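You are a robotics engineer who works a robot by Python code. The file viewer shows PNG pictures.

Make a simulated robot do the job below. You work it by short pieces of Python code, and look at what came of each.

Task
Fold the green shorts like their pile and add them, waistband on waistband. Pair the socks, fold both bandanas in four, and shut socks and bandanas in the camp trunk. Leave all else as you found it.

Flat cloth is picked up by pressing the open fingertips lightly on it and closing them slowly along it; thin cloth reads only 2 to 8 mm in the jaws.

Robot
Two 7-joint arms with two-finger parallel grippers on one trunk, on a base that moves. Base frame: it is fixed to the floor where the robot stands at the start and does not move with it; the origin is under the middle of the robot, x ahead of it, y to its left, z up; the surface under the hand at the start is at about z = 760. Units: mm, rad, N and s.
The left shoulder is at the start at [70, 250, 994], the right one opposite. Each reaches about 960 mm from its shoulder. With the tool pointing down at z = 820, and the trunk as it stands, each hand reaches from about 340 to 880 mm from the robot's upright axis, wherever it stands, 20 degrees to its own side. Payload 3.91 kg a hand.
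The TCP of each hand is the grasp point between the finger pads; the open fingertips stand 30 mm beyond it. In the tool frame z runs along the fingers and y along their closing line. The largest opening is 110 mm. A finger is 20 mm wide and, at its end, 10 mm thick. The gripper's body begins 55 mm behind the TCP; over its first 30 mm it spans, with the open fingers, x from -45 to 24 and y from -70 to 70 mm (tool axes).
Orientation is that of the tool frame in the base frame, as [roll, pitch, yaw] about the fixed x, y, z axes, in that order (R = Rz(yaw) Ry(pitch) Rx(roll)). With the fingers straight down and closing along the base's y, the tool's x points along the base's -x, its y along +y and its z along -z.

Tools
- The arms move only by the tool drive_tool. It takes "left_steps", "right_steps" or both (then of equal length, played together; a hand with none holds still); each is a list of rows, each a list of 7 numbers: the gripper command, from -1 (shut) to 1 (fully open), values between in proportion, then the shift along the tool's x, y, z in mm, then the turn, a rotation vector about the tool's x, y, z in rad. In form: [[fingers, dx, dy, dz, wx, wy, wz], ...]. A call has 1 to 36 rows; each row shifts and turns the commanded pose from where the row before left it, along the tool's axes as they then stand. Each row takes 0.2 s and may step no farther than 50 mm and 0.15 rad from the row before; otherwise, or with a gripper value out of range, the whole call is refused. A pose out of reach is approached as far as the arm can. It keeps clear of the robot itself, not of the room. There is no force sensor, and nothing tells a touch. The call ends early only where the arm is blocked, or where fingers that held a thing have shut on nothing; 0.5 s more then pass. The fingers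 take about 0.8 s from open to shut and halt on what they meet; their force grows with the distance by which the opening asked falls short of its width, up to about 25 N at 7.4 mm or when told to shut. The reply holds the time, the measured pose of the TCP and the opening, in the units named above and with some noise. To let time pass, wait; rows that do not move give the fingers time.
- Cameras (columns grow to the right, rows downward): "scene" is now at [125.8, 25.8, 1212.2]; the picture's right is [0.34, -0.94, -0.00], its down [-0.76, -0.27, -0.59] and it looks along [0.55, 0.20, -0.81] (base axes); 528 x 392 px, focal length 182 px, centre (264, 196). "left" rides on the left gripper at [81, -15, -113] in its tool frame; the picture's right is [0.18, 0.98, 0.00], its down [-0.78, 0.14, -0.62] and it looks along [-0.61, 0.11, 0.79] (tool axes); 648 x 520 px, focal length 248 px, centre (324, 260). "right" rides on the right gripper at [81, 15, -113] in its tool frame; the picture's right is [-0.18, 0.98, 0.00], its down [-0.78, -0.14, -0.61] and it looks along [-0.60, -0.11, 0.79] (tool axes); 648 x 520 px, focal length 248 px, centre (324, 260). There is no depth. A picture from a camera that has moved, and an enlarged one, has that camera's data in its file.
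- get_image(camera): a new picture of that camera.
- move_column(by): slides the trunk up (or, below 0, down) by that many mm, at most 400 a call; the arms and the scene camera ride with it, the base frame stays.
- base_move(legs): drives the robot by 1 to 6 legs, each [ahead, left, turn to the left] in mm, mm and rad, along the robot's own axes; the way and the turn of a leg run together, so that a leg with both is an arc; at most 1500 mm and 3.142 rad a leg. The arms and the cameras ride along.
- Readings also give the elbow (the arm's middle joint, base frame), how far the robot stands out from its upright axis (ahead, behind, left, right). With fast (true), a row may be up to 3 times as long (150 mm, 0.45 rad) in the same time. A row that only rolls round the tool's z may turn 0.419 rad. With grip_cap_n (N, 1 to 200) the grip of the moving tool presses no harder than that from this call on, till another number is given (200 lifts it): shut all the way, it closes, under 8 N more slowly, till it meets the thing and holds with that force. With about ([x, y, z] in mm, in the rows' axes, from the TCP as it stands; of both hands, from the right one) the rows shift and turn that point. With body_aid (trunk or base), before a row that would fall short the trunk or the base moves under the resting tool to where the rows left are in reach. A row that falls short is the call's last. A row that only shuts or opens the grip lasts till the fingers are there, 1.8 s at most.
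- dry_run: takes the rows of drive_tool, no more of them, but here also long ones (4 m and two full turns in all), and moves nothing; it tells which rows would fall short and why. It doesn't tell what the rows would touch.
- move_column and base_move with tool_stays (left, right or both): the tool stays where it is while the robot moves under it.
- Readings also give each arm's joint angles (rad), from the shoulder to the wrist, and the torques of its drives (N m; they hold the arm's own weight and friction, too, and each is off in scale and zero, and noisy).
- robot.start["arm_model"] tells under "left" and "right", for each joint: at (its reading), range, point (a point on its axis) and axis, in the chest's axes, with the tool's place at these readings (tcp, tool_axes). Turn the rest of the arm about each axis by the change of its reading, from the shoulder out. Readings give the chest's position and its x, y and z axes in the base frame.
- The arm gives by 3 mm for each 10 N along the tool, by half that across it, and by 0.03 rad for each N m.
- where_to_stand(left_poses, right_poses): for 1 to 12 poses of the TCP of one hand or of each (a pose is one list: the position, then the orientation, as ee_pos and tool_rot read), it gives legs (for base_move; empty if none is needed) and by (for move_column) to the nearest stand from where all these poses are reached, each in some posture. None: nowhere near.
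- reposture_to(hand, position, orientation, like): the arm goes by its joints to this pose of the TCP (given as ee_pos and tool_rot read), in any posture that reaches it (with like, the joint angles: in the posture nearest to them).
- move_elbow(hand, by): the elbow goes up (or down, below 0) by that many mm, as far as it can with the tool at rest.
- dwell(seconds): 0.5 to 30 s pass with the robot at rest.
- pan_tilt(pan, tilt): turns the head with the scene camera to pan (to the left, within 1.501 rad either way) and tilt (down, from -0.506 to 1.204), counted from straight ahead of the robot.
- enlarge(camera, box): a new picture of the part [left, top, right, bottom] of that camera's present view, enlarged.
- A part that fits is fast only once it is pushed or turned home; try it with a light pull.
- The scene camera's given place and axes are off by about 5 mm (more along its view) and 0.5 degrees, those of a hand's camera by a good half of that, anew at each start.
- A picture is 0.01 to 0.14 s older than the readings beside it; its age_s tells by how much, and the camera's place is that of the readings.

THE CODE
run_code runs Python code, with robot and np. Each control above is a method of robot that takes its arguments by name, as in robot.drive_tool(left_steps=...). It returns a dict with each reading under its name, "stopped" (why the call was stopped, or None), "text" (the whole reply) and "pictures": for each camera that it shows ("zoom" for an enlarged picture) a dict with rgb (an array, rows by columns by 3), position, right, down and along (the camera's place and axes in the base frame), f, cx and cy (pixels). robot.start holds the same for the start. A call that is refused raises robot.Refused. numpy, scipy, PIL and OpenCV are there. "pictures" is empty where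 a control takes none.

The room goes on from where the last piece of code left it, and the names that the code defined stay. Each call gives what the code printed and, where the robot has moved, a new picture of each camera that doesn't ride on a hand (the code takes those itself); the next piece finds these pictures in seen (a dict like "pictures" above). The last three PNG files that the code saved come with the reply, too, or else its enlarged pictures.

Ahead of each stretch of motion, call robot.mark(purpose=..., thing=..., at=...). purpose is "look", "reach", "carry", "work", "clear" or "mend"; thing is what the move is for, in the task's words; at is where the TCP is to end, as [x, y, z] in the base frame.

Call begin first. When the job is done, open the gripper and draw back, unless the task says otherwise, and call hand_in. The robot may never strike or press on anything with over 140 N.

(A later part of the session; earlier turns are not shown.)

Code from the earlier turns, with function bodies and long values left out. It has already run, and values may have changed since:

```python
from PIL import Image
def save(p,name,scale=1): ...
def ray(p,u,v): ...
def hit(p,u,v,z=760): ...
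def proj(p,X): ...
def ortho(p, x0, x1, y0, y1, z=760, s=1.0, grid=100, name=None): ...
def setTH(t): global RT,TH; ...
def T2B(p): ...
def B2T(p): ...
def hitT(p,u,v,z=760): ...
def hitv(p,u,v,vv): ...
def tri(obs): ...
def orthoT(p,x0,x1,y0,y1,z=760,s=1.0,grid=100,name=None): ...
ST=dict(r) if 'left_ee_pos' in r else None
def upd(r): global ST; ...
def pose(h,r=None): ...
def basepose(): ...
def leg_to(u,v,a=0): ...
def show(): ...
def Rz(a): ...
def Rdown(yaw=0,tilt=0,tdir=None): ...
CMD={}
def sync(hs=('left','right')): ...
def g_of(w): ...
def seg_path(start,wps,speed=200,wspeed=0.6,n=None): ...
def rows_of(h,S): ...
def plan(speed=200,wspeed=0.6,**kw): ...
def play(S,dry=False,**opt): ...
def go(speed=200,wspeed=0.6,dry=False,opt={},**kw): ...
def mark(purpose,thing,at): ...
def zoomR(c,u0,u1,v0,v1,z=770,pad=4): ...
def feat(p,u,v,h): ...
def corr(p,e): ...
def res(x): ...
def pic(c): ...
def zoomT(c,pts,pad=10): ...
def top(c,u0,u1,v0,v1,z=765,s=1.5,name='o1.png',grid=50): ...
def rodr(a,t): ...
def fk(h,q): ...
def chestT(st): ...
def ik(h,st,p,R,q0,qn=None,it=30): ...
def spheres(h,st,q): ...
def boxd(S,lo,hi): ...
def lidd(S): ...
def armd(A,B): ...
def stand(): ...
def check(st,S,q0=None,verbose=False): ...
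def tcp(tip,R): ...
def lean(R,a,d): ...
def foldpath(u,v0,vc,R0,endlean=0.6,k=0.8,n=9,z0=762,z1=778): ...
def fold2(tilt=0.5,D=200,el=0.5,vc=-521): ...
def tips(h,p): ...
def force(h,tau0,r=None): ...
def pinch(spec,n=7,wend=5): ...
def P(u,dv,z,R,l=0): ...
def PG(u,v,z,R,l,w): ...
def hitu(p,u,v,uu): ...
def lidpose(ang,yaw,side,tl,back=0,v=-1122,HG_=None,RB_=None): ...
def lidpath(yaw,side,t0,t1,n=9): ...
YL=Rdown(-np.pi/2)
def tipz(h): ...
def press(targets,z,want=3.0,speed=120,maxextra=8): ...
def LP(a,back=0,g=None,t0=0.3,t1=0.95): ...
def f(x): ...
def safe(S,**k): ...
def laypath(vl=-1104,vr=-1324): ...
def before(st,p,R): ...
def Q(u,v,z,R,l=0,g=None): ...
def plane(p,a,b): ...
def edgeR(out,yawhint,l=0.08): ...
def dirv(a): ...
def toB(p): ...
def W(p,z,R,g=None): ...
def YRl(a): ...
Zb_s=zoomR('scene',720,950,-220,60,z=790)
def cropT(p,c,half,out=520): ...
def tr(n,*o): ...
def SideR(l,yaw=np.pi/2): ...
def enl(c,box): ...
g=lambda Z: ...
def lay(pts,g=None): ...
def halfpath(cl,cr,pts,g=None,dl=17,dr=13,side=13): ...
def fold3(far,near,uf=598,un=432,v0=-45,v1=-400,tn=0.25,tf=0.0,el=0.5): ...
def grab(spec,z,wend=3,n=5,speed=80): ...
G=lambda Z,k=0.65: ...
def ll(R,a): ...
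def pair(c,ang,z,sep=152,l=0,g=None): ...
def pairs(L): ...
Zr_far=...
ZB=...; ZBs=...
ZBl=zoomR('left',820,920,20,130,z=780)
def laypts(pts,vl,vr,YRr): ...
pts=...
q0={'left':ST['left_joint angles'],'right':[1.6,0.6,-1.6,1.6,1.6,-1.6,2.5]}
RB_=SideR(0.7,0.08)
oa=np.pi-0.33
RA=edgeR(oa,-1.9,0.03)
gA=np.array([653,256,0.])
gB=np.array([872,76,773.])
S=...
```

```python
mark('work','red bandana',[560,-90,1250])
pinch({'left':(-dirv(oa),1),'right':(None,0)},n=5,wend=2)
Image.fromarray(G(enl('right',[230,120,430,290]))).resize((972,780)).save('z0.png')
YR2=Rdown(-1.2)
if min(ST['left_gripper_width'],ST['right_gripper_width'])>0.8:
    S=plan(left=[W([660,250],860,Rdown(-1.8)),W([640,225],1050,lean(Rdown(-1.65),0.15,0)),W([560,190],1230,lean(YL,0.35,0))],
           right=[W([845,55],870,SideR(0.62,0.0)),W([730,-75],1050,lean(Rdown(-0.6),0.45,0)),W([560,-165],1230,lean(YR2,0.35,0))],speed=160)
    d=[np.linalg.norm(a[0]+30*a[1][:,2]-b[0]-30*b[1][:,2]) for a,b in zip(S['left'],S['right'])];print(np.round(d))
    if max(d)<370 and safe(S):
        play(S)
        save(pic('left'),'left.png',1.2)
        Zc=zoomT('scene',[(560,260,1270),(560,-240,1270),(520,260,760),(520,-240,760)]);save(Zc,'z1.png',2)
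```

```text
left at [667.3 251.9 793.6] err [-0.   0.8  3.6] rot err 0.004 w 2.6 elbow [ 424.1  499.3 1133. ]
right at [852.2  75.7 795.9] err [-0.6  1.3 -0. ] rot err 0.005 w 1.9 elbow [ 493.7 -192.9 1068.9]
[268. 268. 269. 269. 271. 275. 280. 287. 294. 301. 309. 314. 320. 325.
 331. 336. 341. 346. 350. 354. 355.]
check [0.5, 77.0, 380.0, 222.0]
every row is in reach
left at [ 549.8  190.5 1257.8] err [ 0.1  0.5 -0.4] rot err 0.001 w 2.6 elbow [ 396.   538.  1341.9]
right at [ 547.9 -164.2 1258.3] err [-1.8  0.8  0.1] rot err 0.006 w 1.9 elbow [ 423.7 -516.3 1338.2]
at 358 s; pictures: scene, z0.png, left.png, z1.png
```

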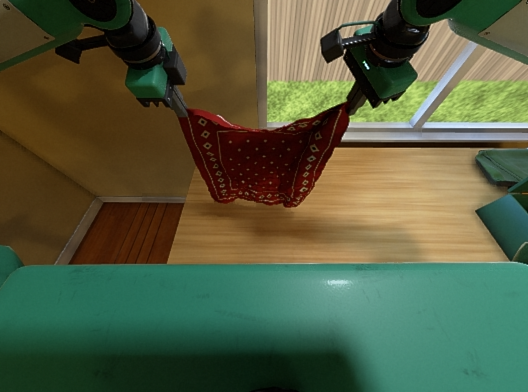

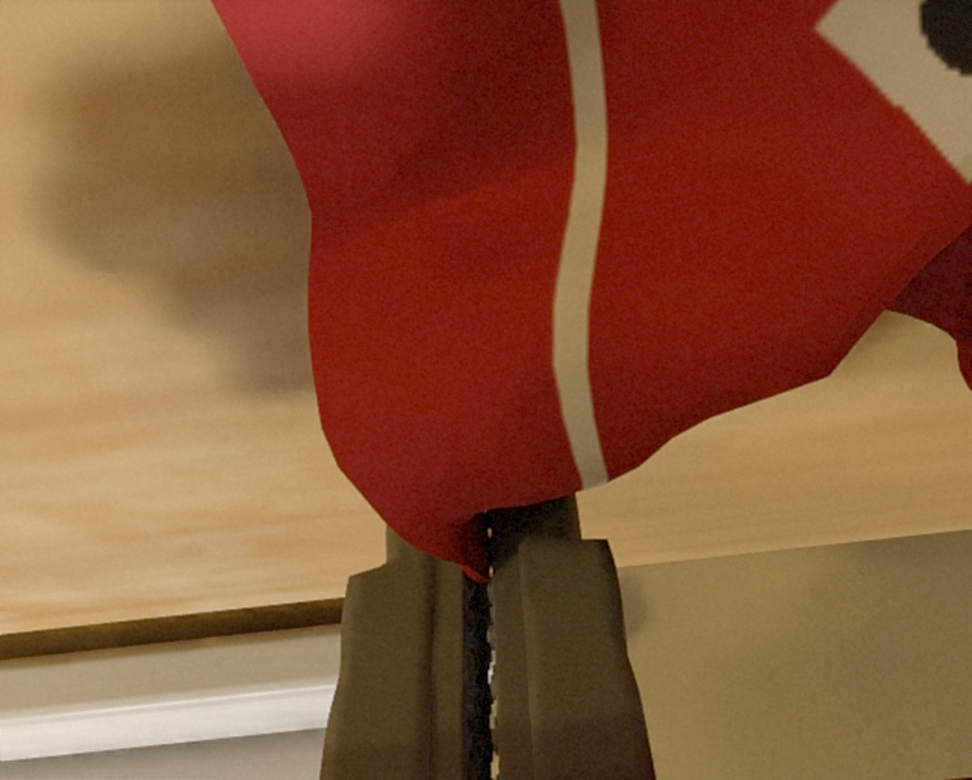

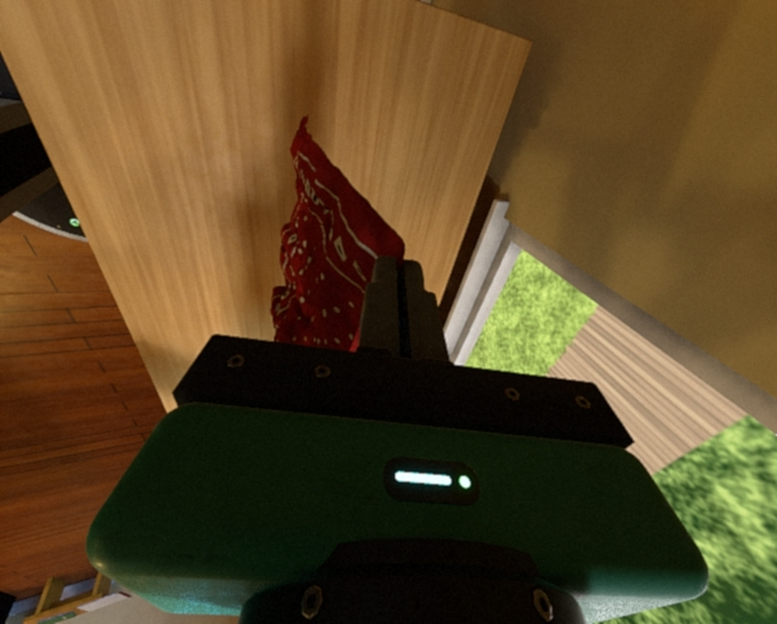

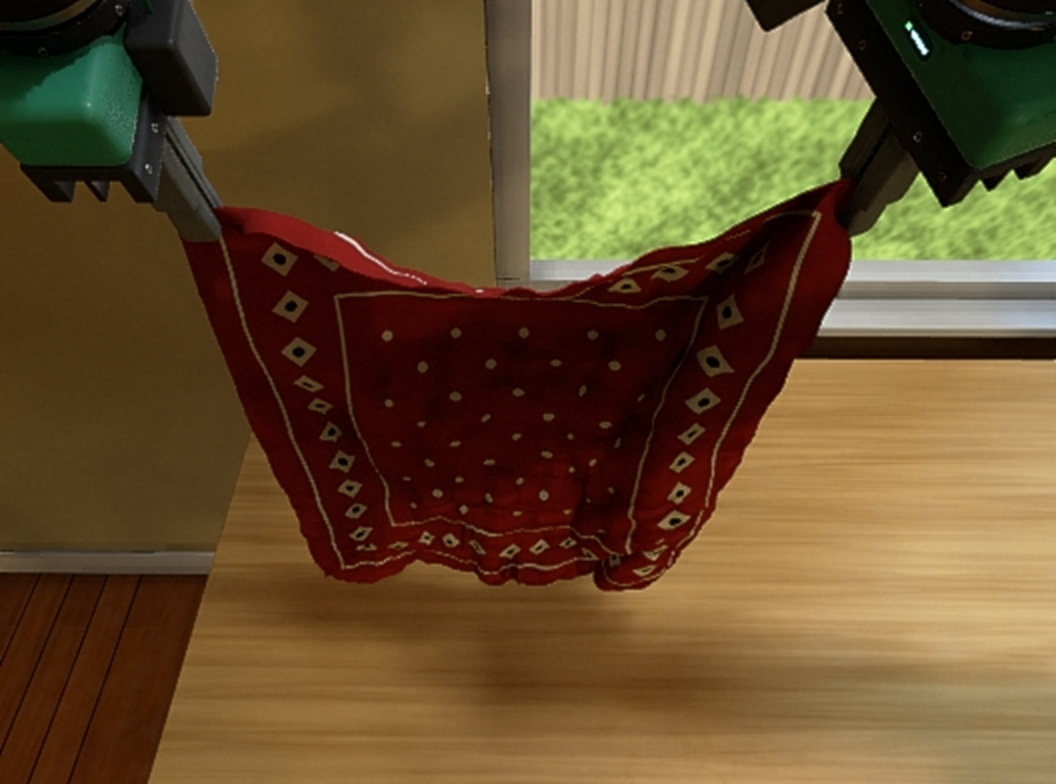

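```python
import inspect
show()
print(stand())
```

```text
left [ 549.8  190.5 1257.8] z [0.34, 0.0, -0.94] y [0.94, 0.0, 0.34] w 2.6 elbow [ 396.   538.  1341.9] q [1.888, 0.829, -1.361, 2.155, 1.653, -1.733, -0.253]
right [ 547.9 -164.2 1258.3] z [0.35, -0.0, -0.94] y [0.87, 0.37, 0.32] w 1.9 elbow [ 423.7 -516.3 1338.2] q [1.861, 0.799, -1.319, 2.171, 1.646, -1.773, 2.585]
base [64.548, 1.67, 0.015] chest z 1249.4 t 357.2 stopped None
(np.float64(64.548141185663), np.float64(1.669571644379351), 0.015000000000000013, 1249.4)
at 358 s; pictures: none, as the robot has not moved
```

```python
p=pic('scene');save(p,'s.png',2)
pl=pic('left');save(pl,'l.png',1.3)
pr=pic('right');save(pr,'r.png',1.3)
```

```text
at 359 s; pictures: s.png, l.png, r.png
```

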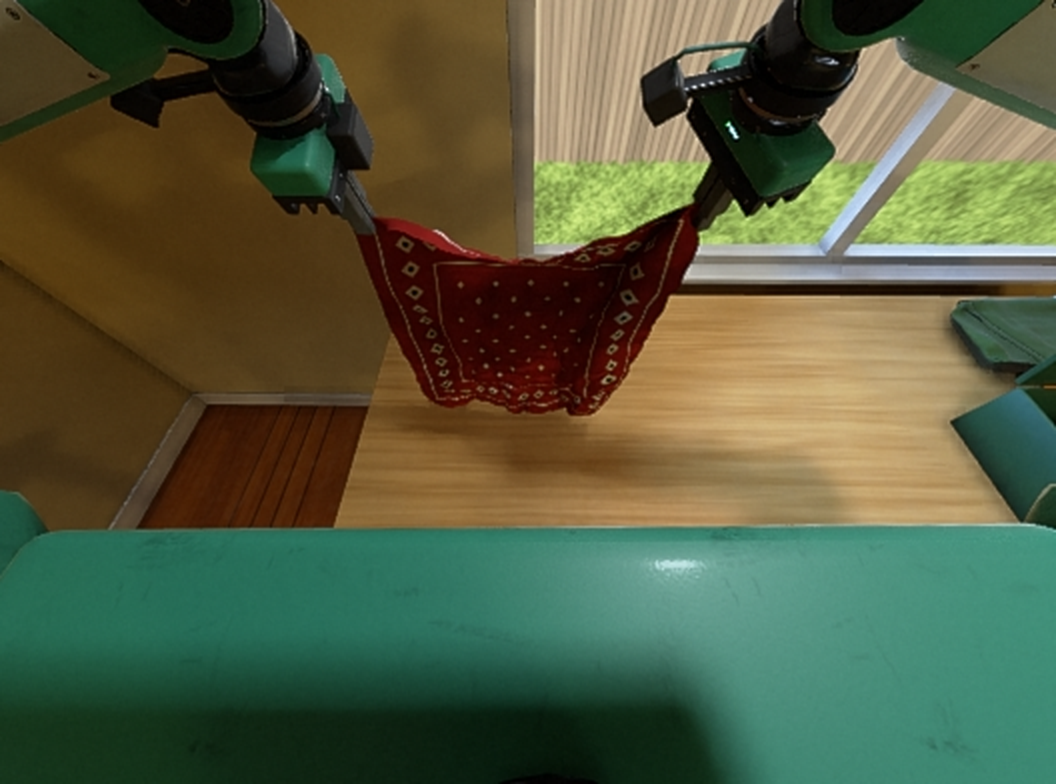

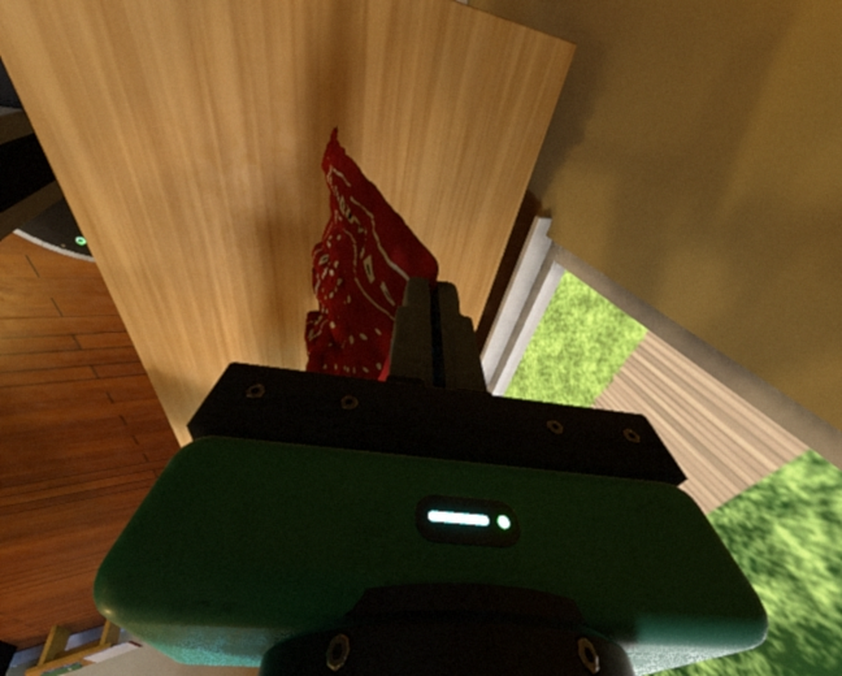

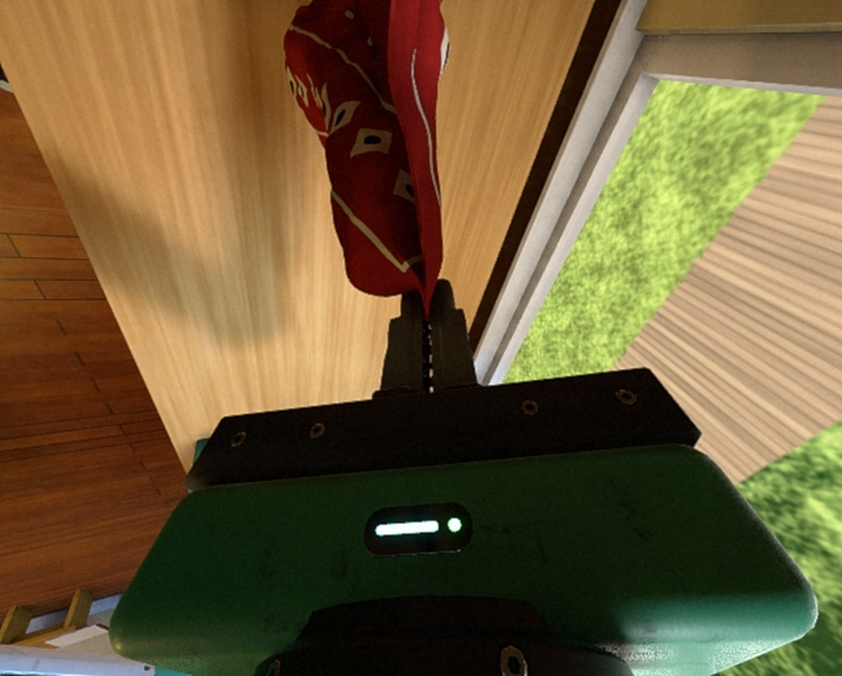

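```python
Z=enl('scene',[160,85,370,225]);save(Z,'z.png',2)
print(Z['rgb'].shape)
for nm,px in dict(a=(373,228),b=(698,215),c=(435,405),d=(598,412)).items():
    print(nm,hitu(p,px[0]/2,px[1]/2,560))
```

```text
(392, 528, 3)
a [ 560.   186.6 1223.7]
b [ 560.  -167.3 1238.8]
c [560.  204.3 836.9]
d [ 560.  -126.4  813.4]
at 359 s; pictures: z.png
```

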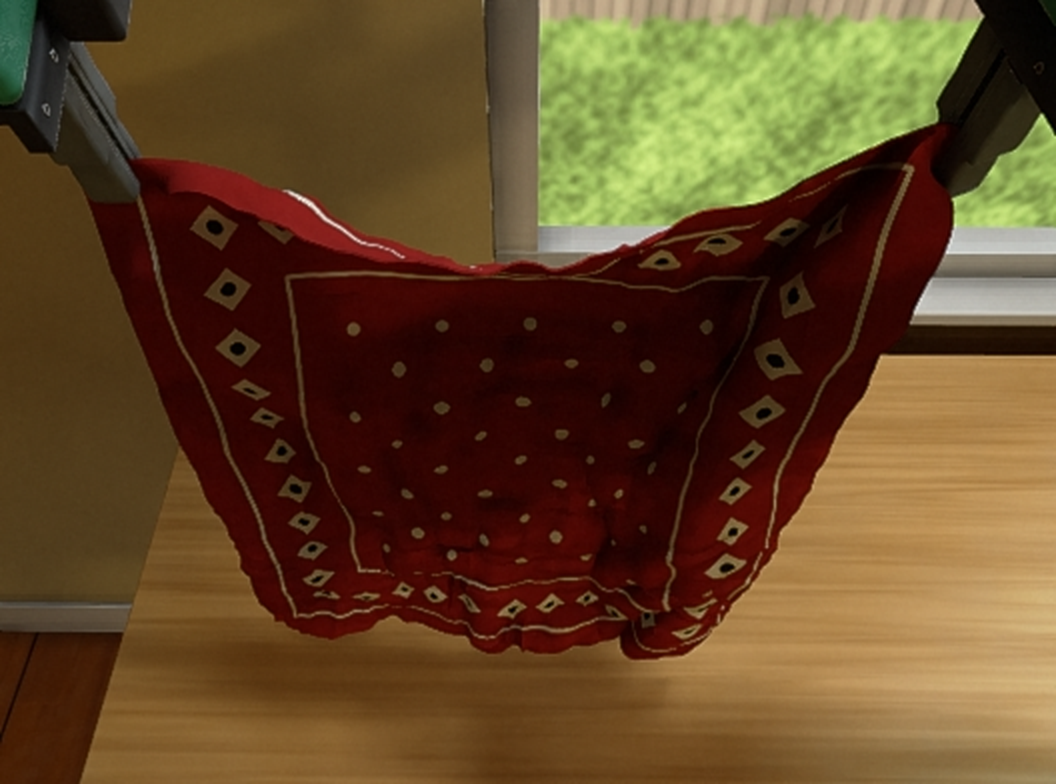

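```python
vl,vr=190,-187
pts=[(485,1195,.3),(472,1160,.2),(520,1115,.1),(615,1035,.05),(730,935,0)]
S=plan(speed=170,**laypts(pts,vl,vr,YR2))
print(len(S['left']),safe(S))
# fold back too
def halfpath2(cl,cr,pts,dl=17,dr=13,side=13):
    cl=np.array([*cl,0.]);cr=np.array([*cr,0.]);e=(cl-cr)/np.linalg.norm(cl-cr);n=np.array([e[1],-e[0],0]);a=np.arctan2(n[1],n[0])
    out={}
    for h,c,Y,d,s in(('left',cl,YL,dl,-1),('right',cr,YR2,dr,1)):
        out[h]=[W(c+s*side*e+n*(d+x),z,lean(Rz(a)@Y,l,a),gg) for x,z,l,gg in pts]
    return out
L=laypts(pts,vl,vr,YR2);H=halfpath2((485,200),(485,-200),[(175,935,.05,None),(85,870,.3,None),(25,805,.5,None),(0,772,.6,None)])
S2=plan(speed=250,left=L['left']+H['left'],right=L['right']+H['right'])
print(len(S2['left']),safe(S2))
```

```text
check [0.3, 210.0, 353.0, 162.0]
every row is in reach
15 True
check [0.5, 210.0, 349.0, 112.0]
every row is in reach
23 True
at 359 s; pictures: scene
```

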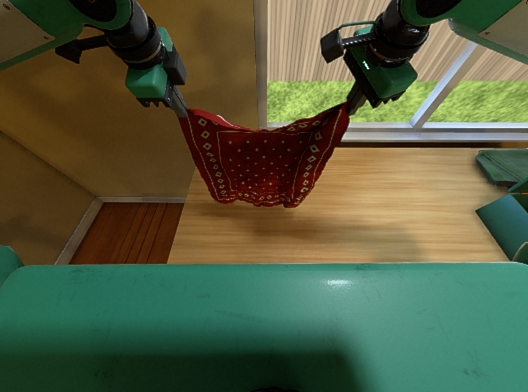

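```python
mark('work','red bandana',[730,0,965])
play(S)
Z=top('scene',380,900,-300,300,z=761,s=1.8)
```

```text
left at [729.8 190.9 965.3] err [-0.2  0.9  0.3] rot err 0.006 w 2.6 elbow [ 471.8  458.9 1204.9]
right at [ 729.6 -185.8  965.1] err [-0.4  1.2  0.1] rot err 0.006 w 1.9 elbow [ 475.7 -458.  1196.9]
at 364 s; pictures: scene, o1.png
```

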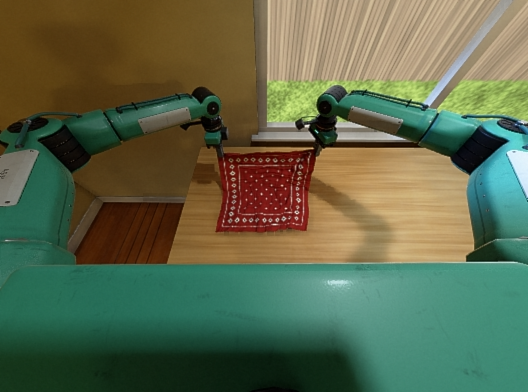

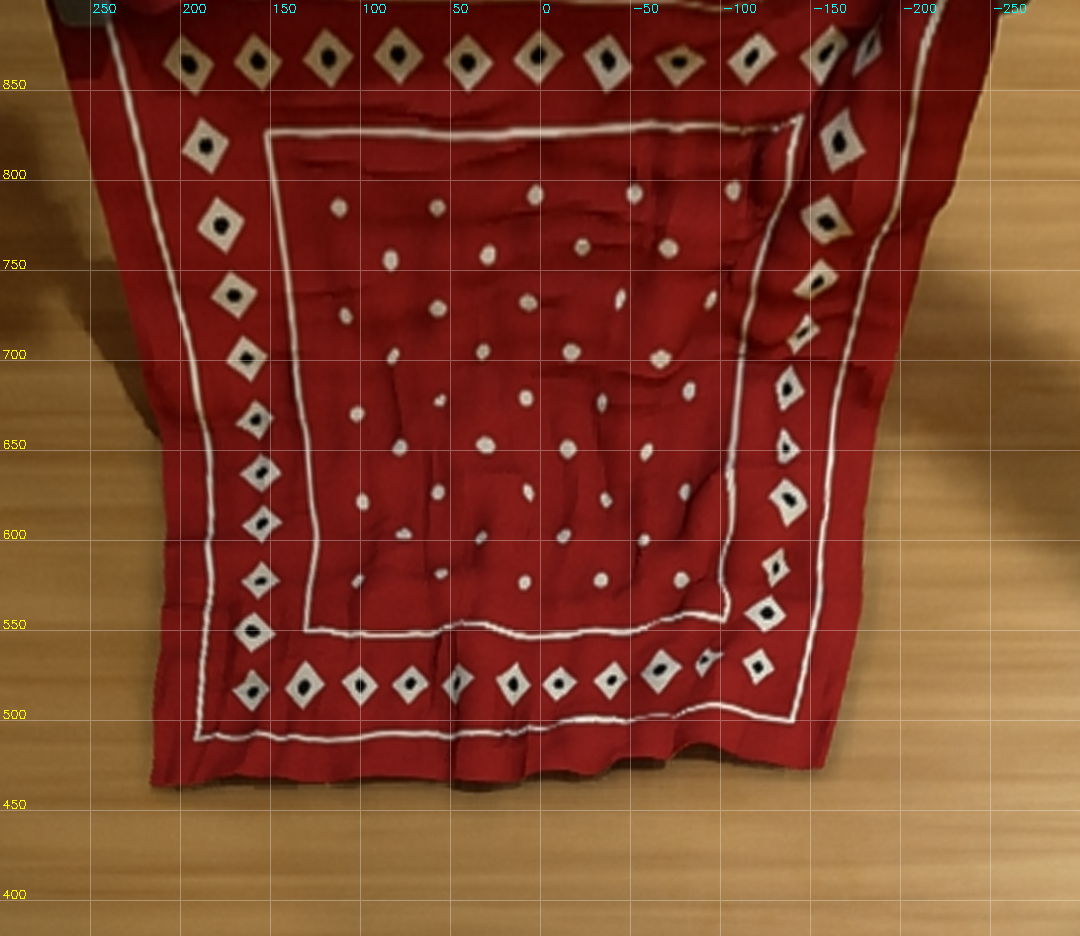

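```python
Z=enl('scene',[200,125,340,240]);save(Z,'z.png',2)
pl=pic('left');save(pl,'l.png',1.3)
pr=pic('right');save(pr,'r.png',1.3)
```

```text
at 364 s; pictures: z.png, l.png, r.png
```

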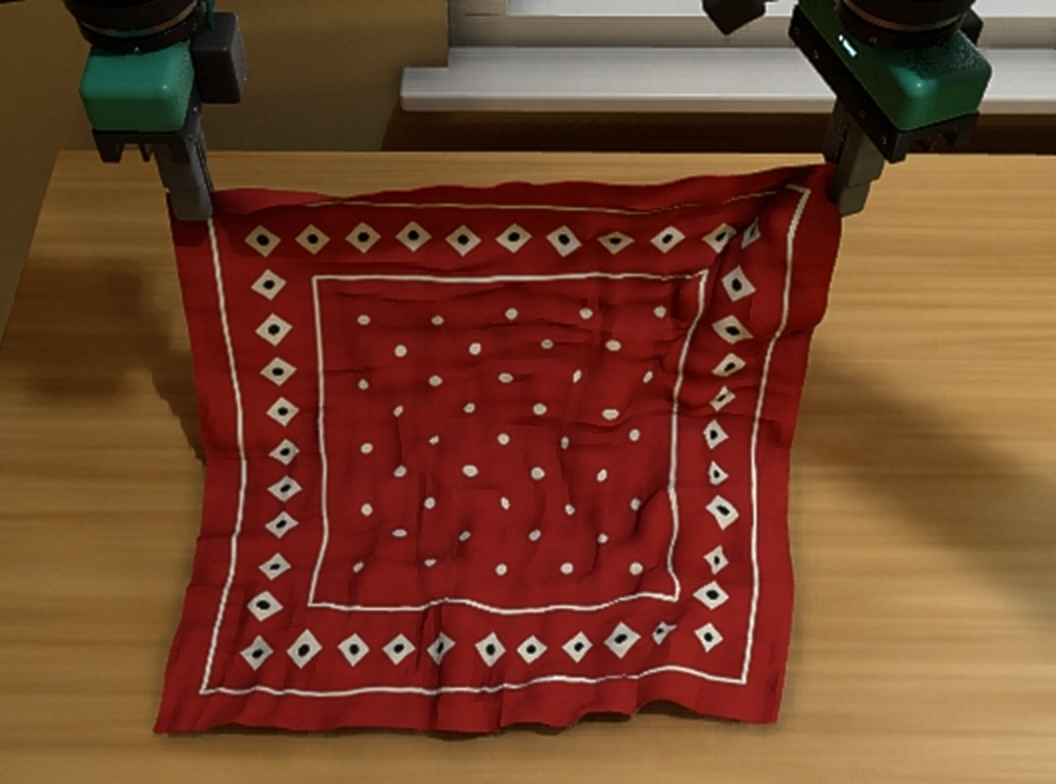

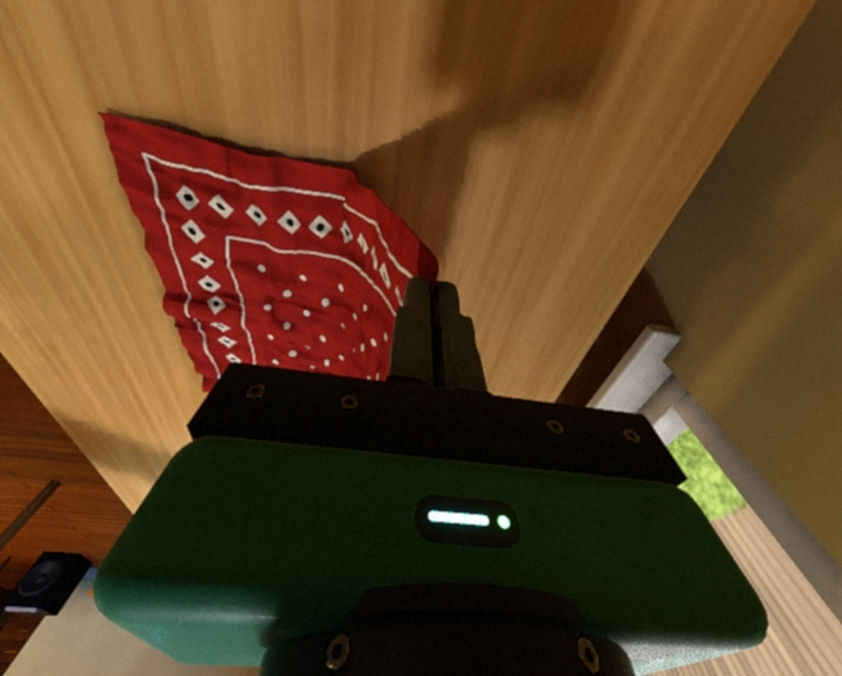

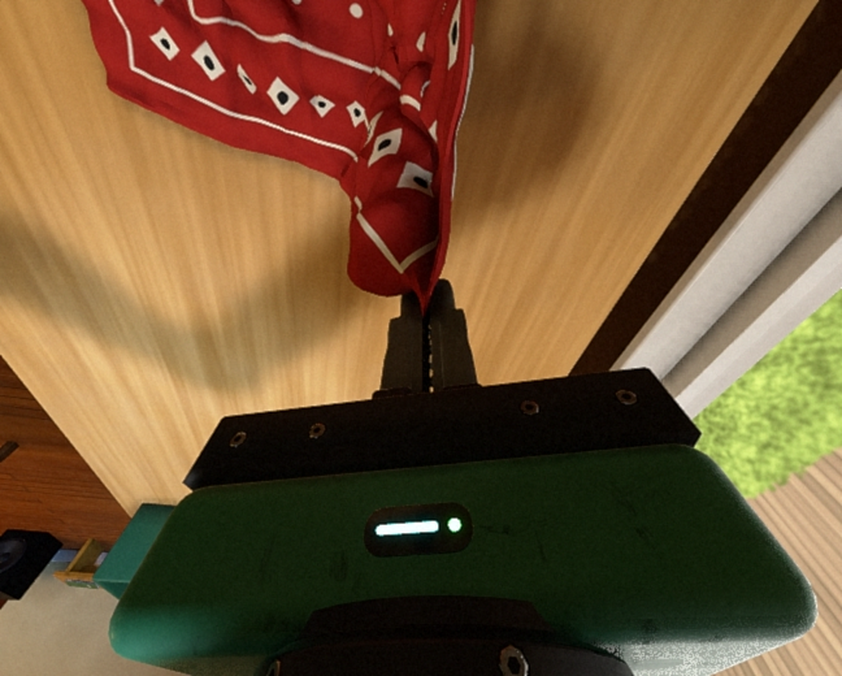

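```python
def halfpath3(cl,cr,pts,dl=17,dr=13,sl=8,sr=-5):
    cl=np.array([*cl,0.]);cr=np.array([*cr,0.]);e=(cl-cr)/np.linalg.norm(cl-cr);n=np.array([e[1],-e[0],0]);a=np.arctan2(n[1],n[0])
    out={}
    for h,c,Y,d,s in(('left',cl,YL,dl,-sl),('right',cr,YR2,dr,sr)):
        out[h]=[W(c+s*e+n*(d+x),z,lean(Rz(a)@Y,l,a),gg) for x,z,l,gg in pts]
    return out
cl,cr=(463,216),(473,-157)
H=halfpath3(cl,cr,[(175,935,.05,None),(85,870,.3,None),(25,805,.5,None),(0,774,.6,None)])
S=plan(speed=150,**H)
if safe(S):
    mark('work','red bandana',(H['left'][-1][0]+H['right'][-1][0])/2)
    play(S)
    Z=top('scene',380,800,-260,300,z=765,s=1.9)
```

```text
check [0.5, 218.0, 357.0, 99.0]
every row is in reach
left at [463.  208.7 798.4] err [-0.3  0.7 -0.4] rot err 0.002 w 2.4 elbow [ 344.6  551.4 1090. ]
right at [ 468.9 -160.3  798.3] err [-0.3  1.8 -0.5] rot err 0.004 w 1.9 elbow [ 319.9 -524.6 1024.1]
at 367 s; pictures: scene, o1.png
```

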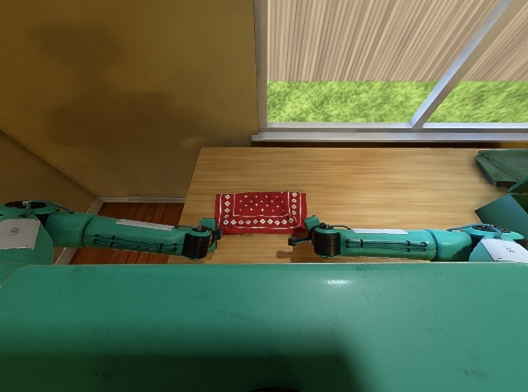

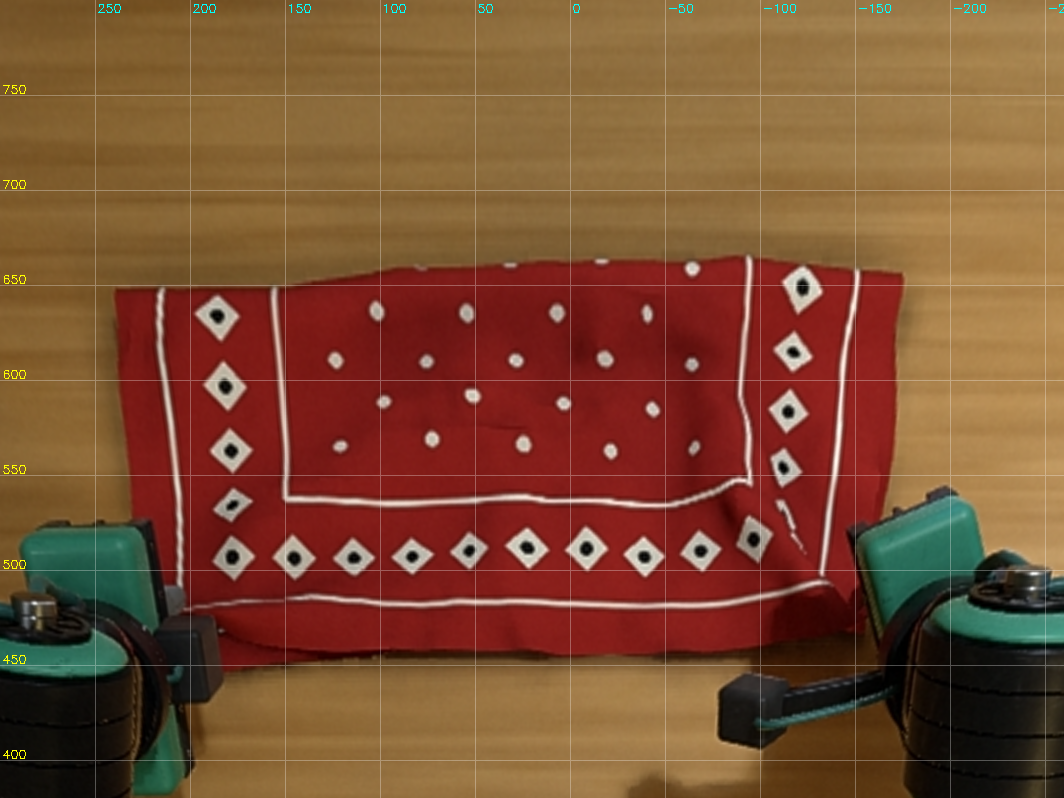

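```python
pl=pic('left');save(pl,'l.png',1.3)
pr=pic('right');save(pr,'r.png',1.3)
Z=enl('scene',[195,175,335,265]);save(Z,'z.png',2)
```

```text
at 367 s; pictures: l.png, r.png, z.png
```

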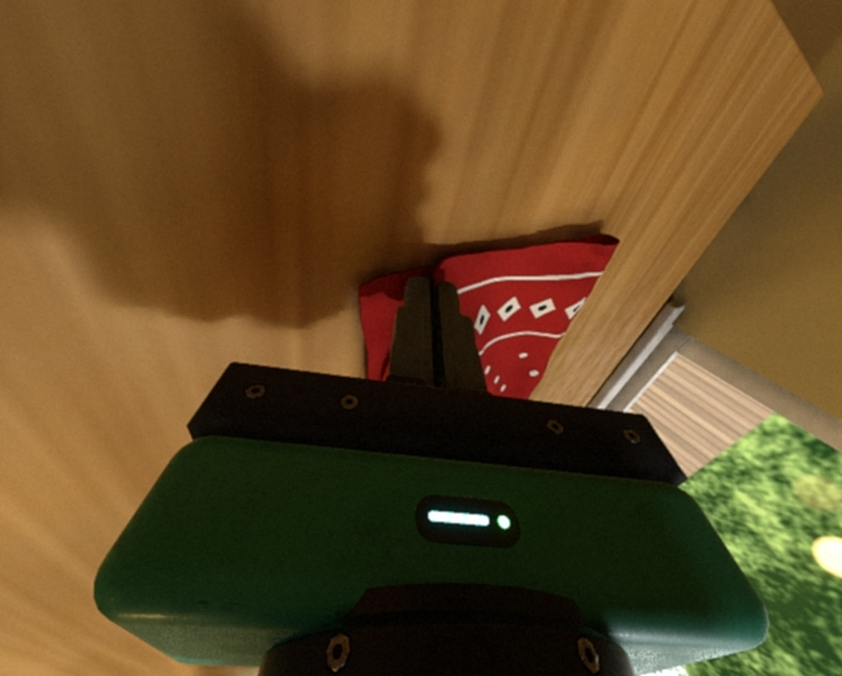

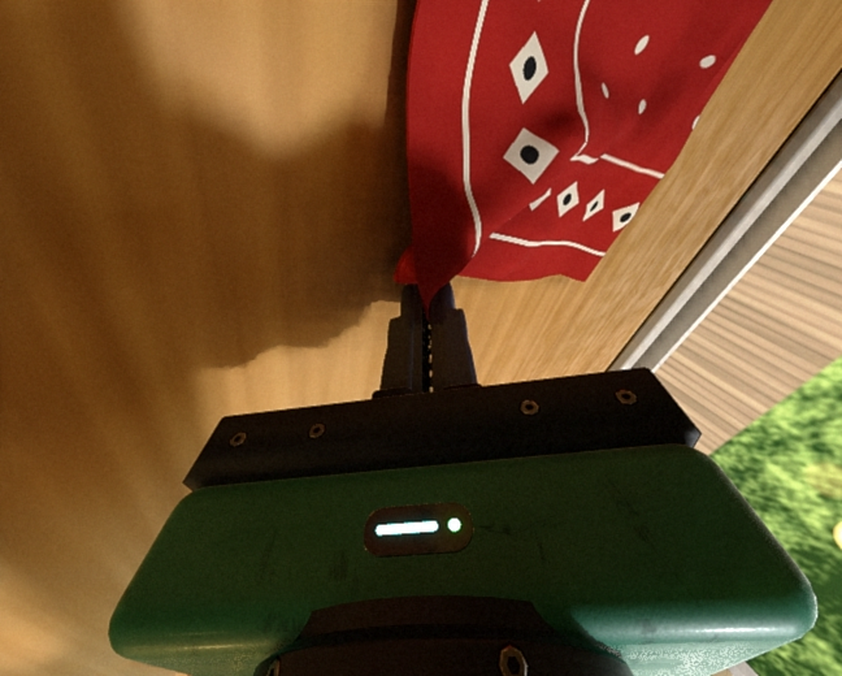

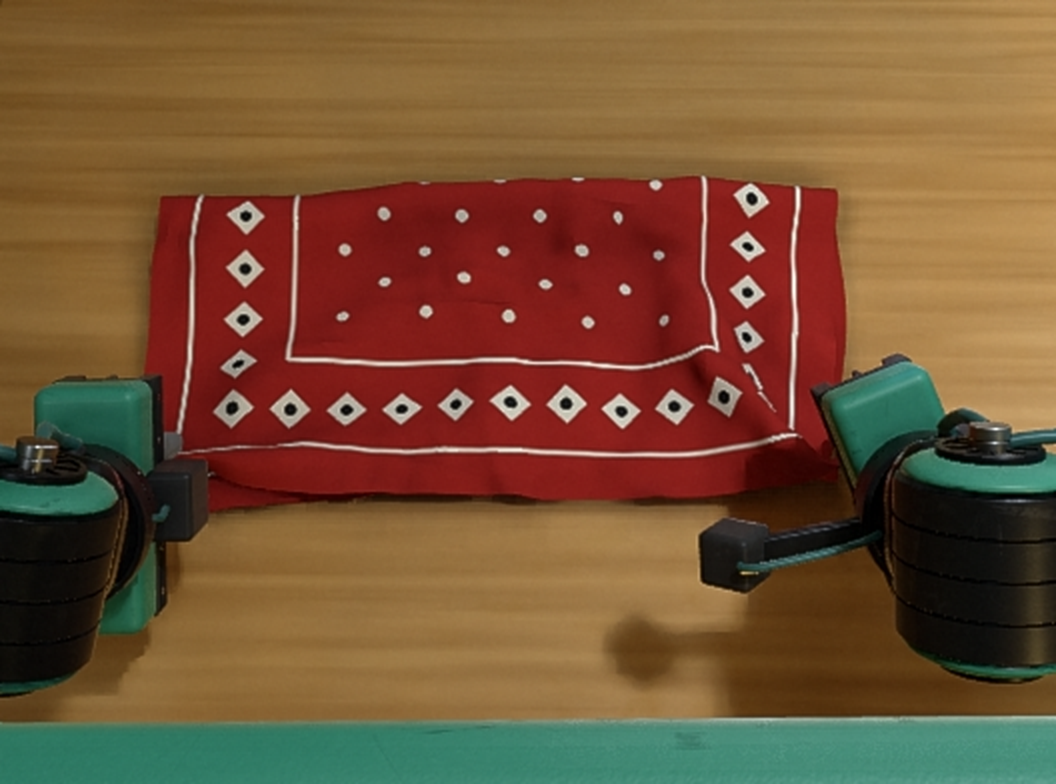

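```python
print('L lower corner',hitT(pl,360/1.3,285/1.3,761),'edge',hitT(pl,367/1.3,370/1.3,761),hitT(pl,420/1.3,268/1.3,761))
print('R lower corner',hitT(pr,395/1.3,281/1.3,761),hitT(pr,400/1.3,262/1.3,761),hitT(pr,460/1.3,277/1.3,761),hitT(pr,585/1.3,281/1.3,765))
for h in('left','right'):
    P,R=pose(h);print(h,P+30*R[:,2])
Z=enl('right',[270,150,400,260]);save(Z,'z.png',1.5)
Z2=enl('left',[250,170,400,300]);save(Z2,'z2.png',1.5)
```

```text
L lower corner [450.2 212.2 761. ] edge [460.5 153.6 761. ] [483.7 217.8 761. ]
R lower corner [ 468.1 -155.3  761. ] [ 468.9 -145.1  761. ] [ 512.2 -157.4  761. ] [ 657.8 -173.6  765. ]
left [479.9 209.1 773.7]
right [ 485.8 -159.9  773.6]
at 367 s; pictures: z.png, z2.png
```

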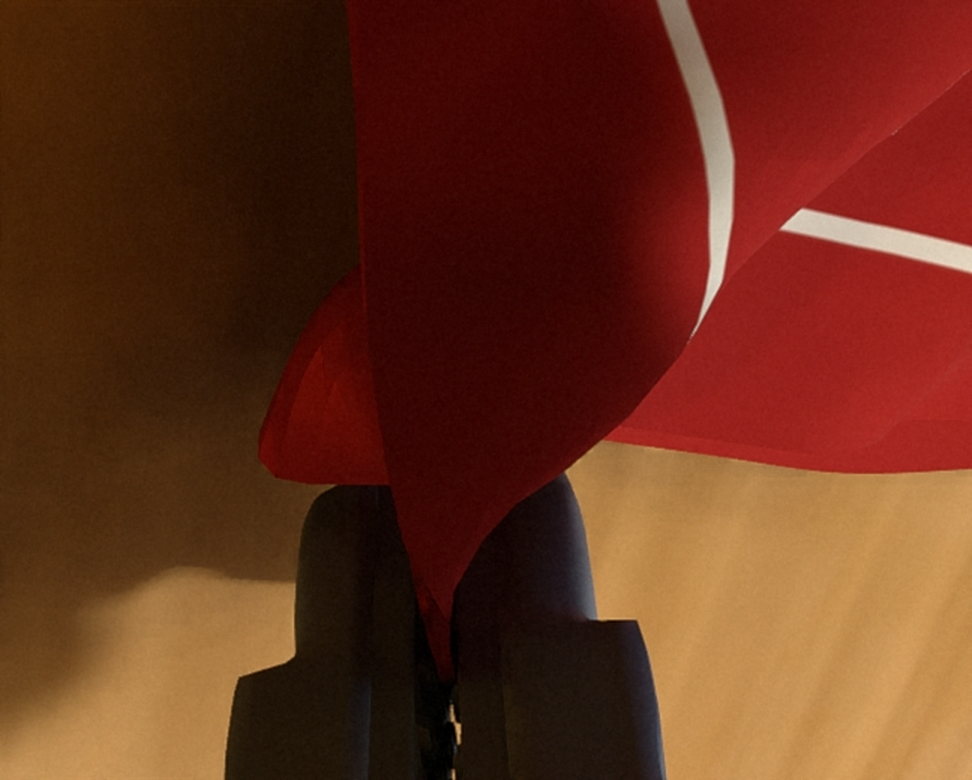

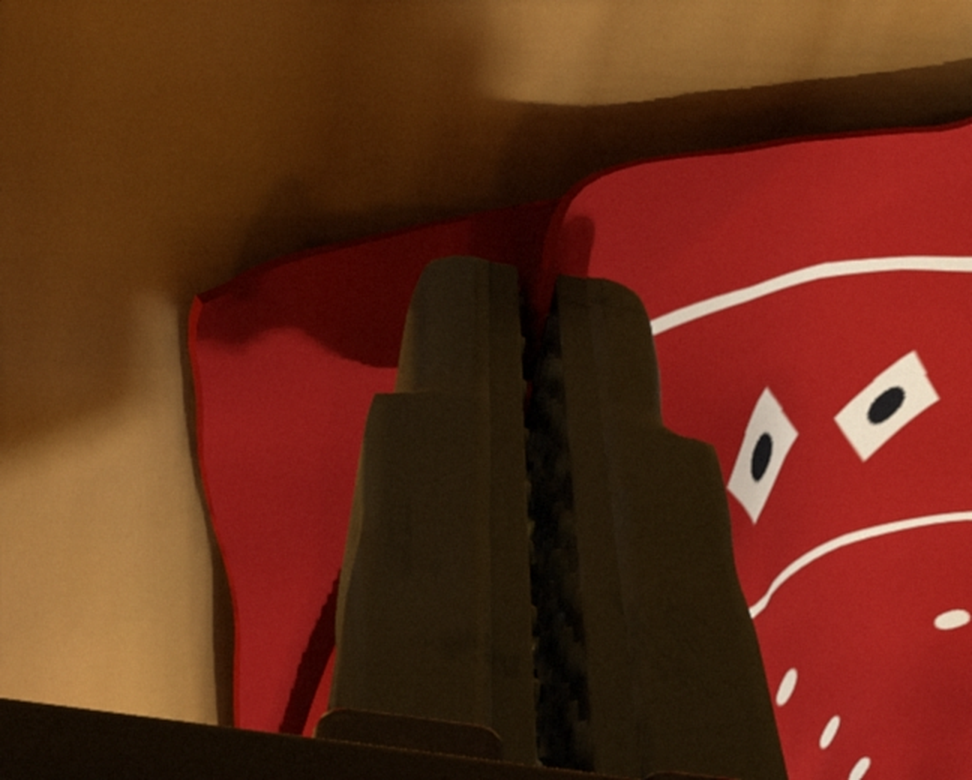

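```python
cl,cr=(451,214),(470,-156)
H=halfpath3(cl,cr,[(0,773,.6,-1)],sl=7,sr=-4)
go(speed=60,**H)
H=halfpath3(cl,cr,[(-7,773,.5,g_of(18)),(-40,776,.4,g_of(24))],sl=7,sr=-4)
mark('clear','red bandana',(H['left'][-1][0]+H['right'][-1][0])/2)
go(speed=45,wspeed=0.25,**H)
Z=top('scene',380,800,-260,300,z=765,s=1.9)
pl=pic('left');save(pl,'l.png',1.3)
pr=pic('right');save(pr,'r.png',1.3)
```

```text
left at [451.  207.4 797.7] err [-0.4  0.4 -0.1] rot err 0.004 w 2.4 elbow [ 341.6  549.3 1084. ]
right at [ 466.8 -158.9  797.8] err [0.6 1.3 0. ] rot err 0.003 w 1.9 elbow [ 312.7 -526.1 1020.9]
left at [416.9 205.1 804.1] err [ 0.2 -0.1  0.5] rot err 0.004 w 24.5 elbow [ 341.6  554.6 1091.9]
right at [ 431.6 -160.3  803.9] err [0.  1.7 0.3] rot err 0.003 w 24.7 elbow [ 317.1 -529.1 1027.1]
at 370 s; pictures: scene, o1.png, l.png, r.png
```

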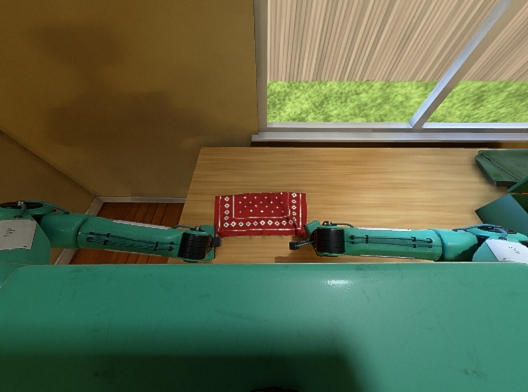

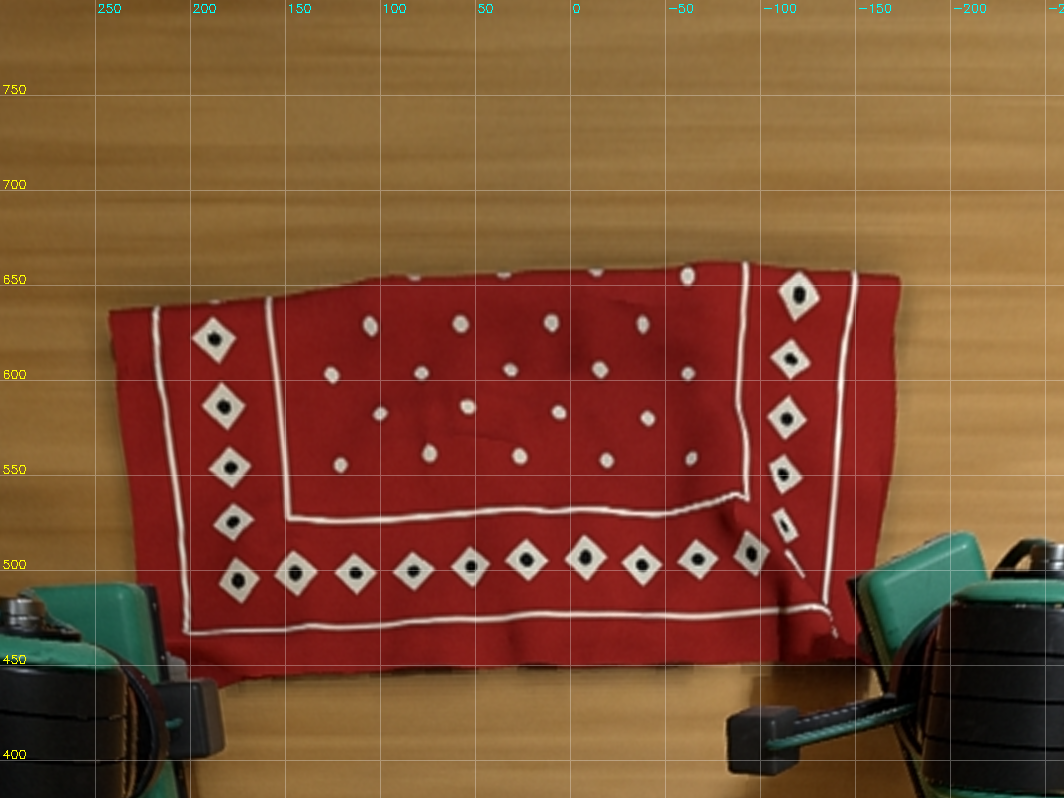

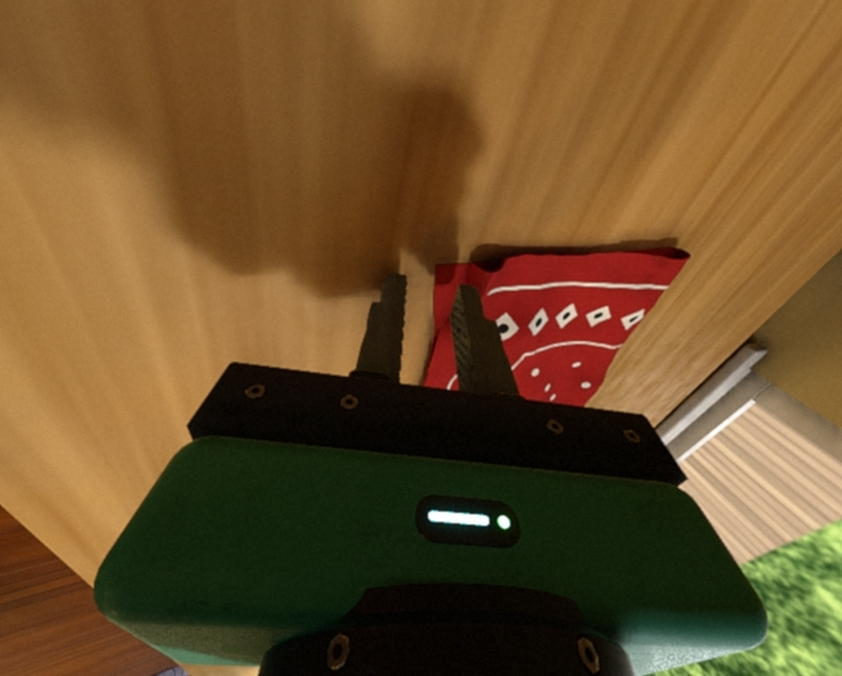

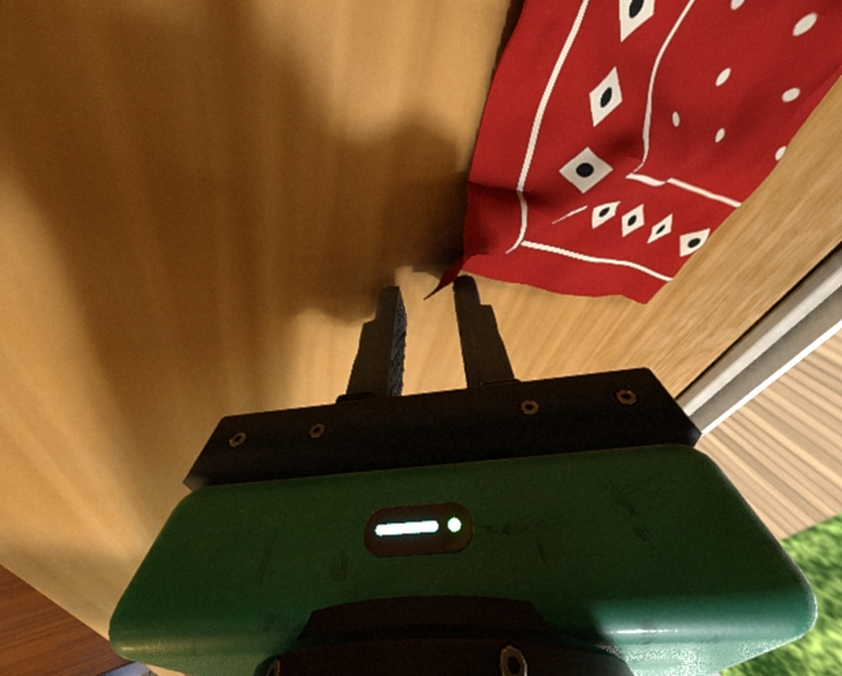

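```python
ol=np.pi/2+0.08
RL=lean(edgeR(ol,0,.03),.2,0);RR=lean(edgeR(ol,0,.03),-.15,0)
pn=np.array([462,204.]);pf=np.array([612,214.])
Pl,Rl_=CMD['left'];Pr,Rr_=CMD['right']
wl=[(Pl+[-8,6,45],Rl_,g_of(30)),W((430,225),860,lean(Rdown(0.7),.25,0),g_of(44)),W(pn,815,RL,g_of(46))]
wr=[(Pr+[-12,0,45],Rr_,g_of(30)),W((520,-70),880,lean(Rdown(-0.7),.1,0),g_of(44)),W((612,130),860,lean(Rdown(-0.1),-.1,0),g_of(46)),W(pf,815,RR,g_of(46))]
print(YL.round(2),Rdown(np.pi/2).round(2),Rdown(-np.pi/2).round(2))
S=plan(speed=240,wspeed=0.7,left=wl,right=wr);print(len(S['left']),safe(S))
```

```text
[[-0.  1.  0.]
 [ 1.  0.  0.]
 [ 0.  0. -1.]] [[-0. -1.  0.]
 [-1.  0.  0.]
 [ 0.  0. -1.]] [[-0.  1.  0.]
 [ 1.  0.  0.]
 [ 0.  0. -1.]]
check [0.5, 47.0, 367.0, 78.0]
every row is in reach
23 True
at 370 s; pictures: scene
```

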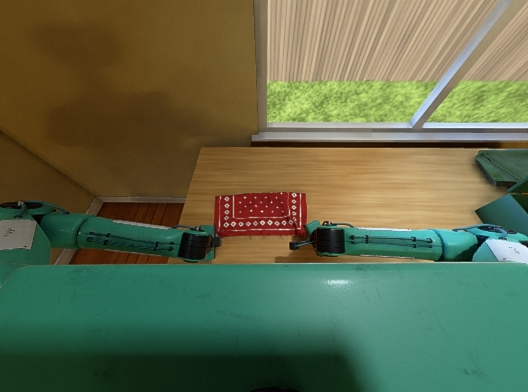

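```python
wl=[(Pl+[-8,6,45],Rl_,g_of(30)),W((435,222),855,lean(Rdown(-0.75),.3,0),g_of(44)),W(pn,815,RL,g_of(46))]
S=plan(speed=240,wspeed=0.7,left=wl,right=wr)
# whole fold as a model check only
wl2=wl+[W(pn,762,RL),W(pn+[0,-60],860,RL),W((470,30),905,RL),W((478,-130),776,lean(RL,.3,np.pi/2))]
wr2=wr+[W(pf,762,RR),W(pf+[0,-60],860,RR),W((620,30),905,RR),W((630,-140),776,lean(RR,.3,np.pi/2))]
S2=plan(speed=240,wspeed=0.7,left=wl2,right=wr2);print(check(stand(),S2,{h:ST[h+'_joint angles'] for h in S2}))
if safe(S):
    mark('reach','red bandana',[pf[0],pf[1],845])
    play(S)
    pl=pic('left');save(pl,'l.png',1.3)
    pr=pic('right');save(pr,'r.png',1.3)
    Z=top('scene',380,800,-260,300,z=765,s=1.9)
```

```text
(np.float64(0.5), 42, 367, 81)
check [0.5, 47.0, 367.0, 82.0]
every row is in reach
left at [456.  205.5 844.3] err [ 0.   0.6 -0.1] rot err 0.003 w 46.6 elbow [ 315.8  563.5 1077.9]
right at [617.1 216.4 844.4] err [ 0.7  1.5 -0.3] rot err 0.005 w 43.9 elbow [ 478.4 -107.7 1088. ]
at 373 s; pictures: scene, l.png, r.png, o1.png
```

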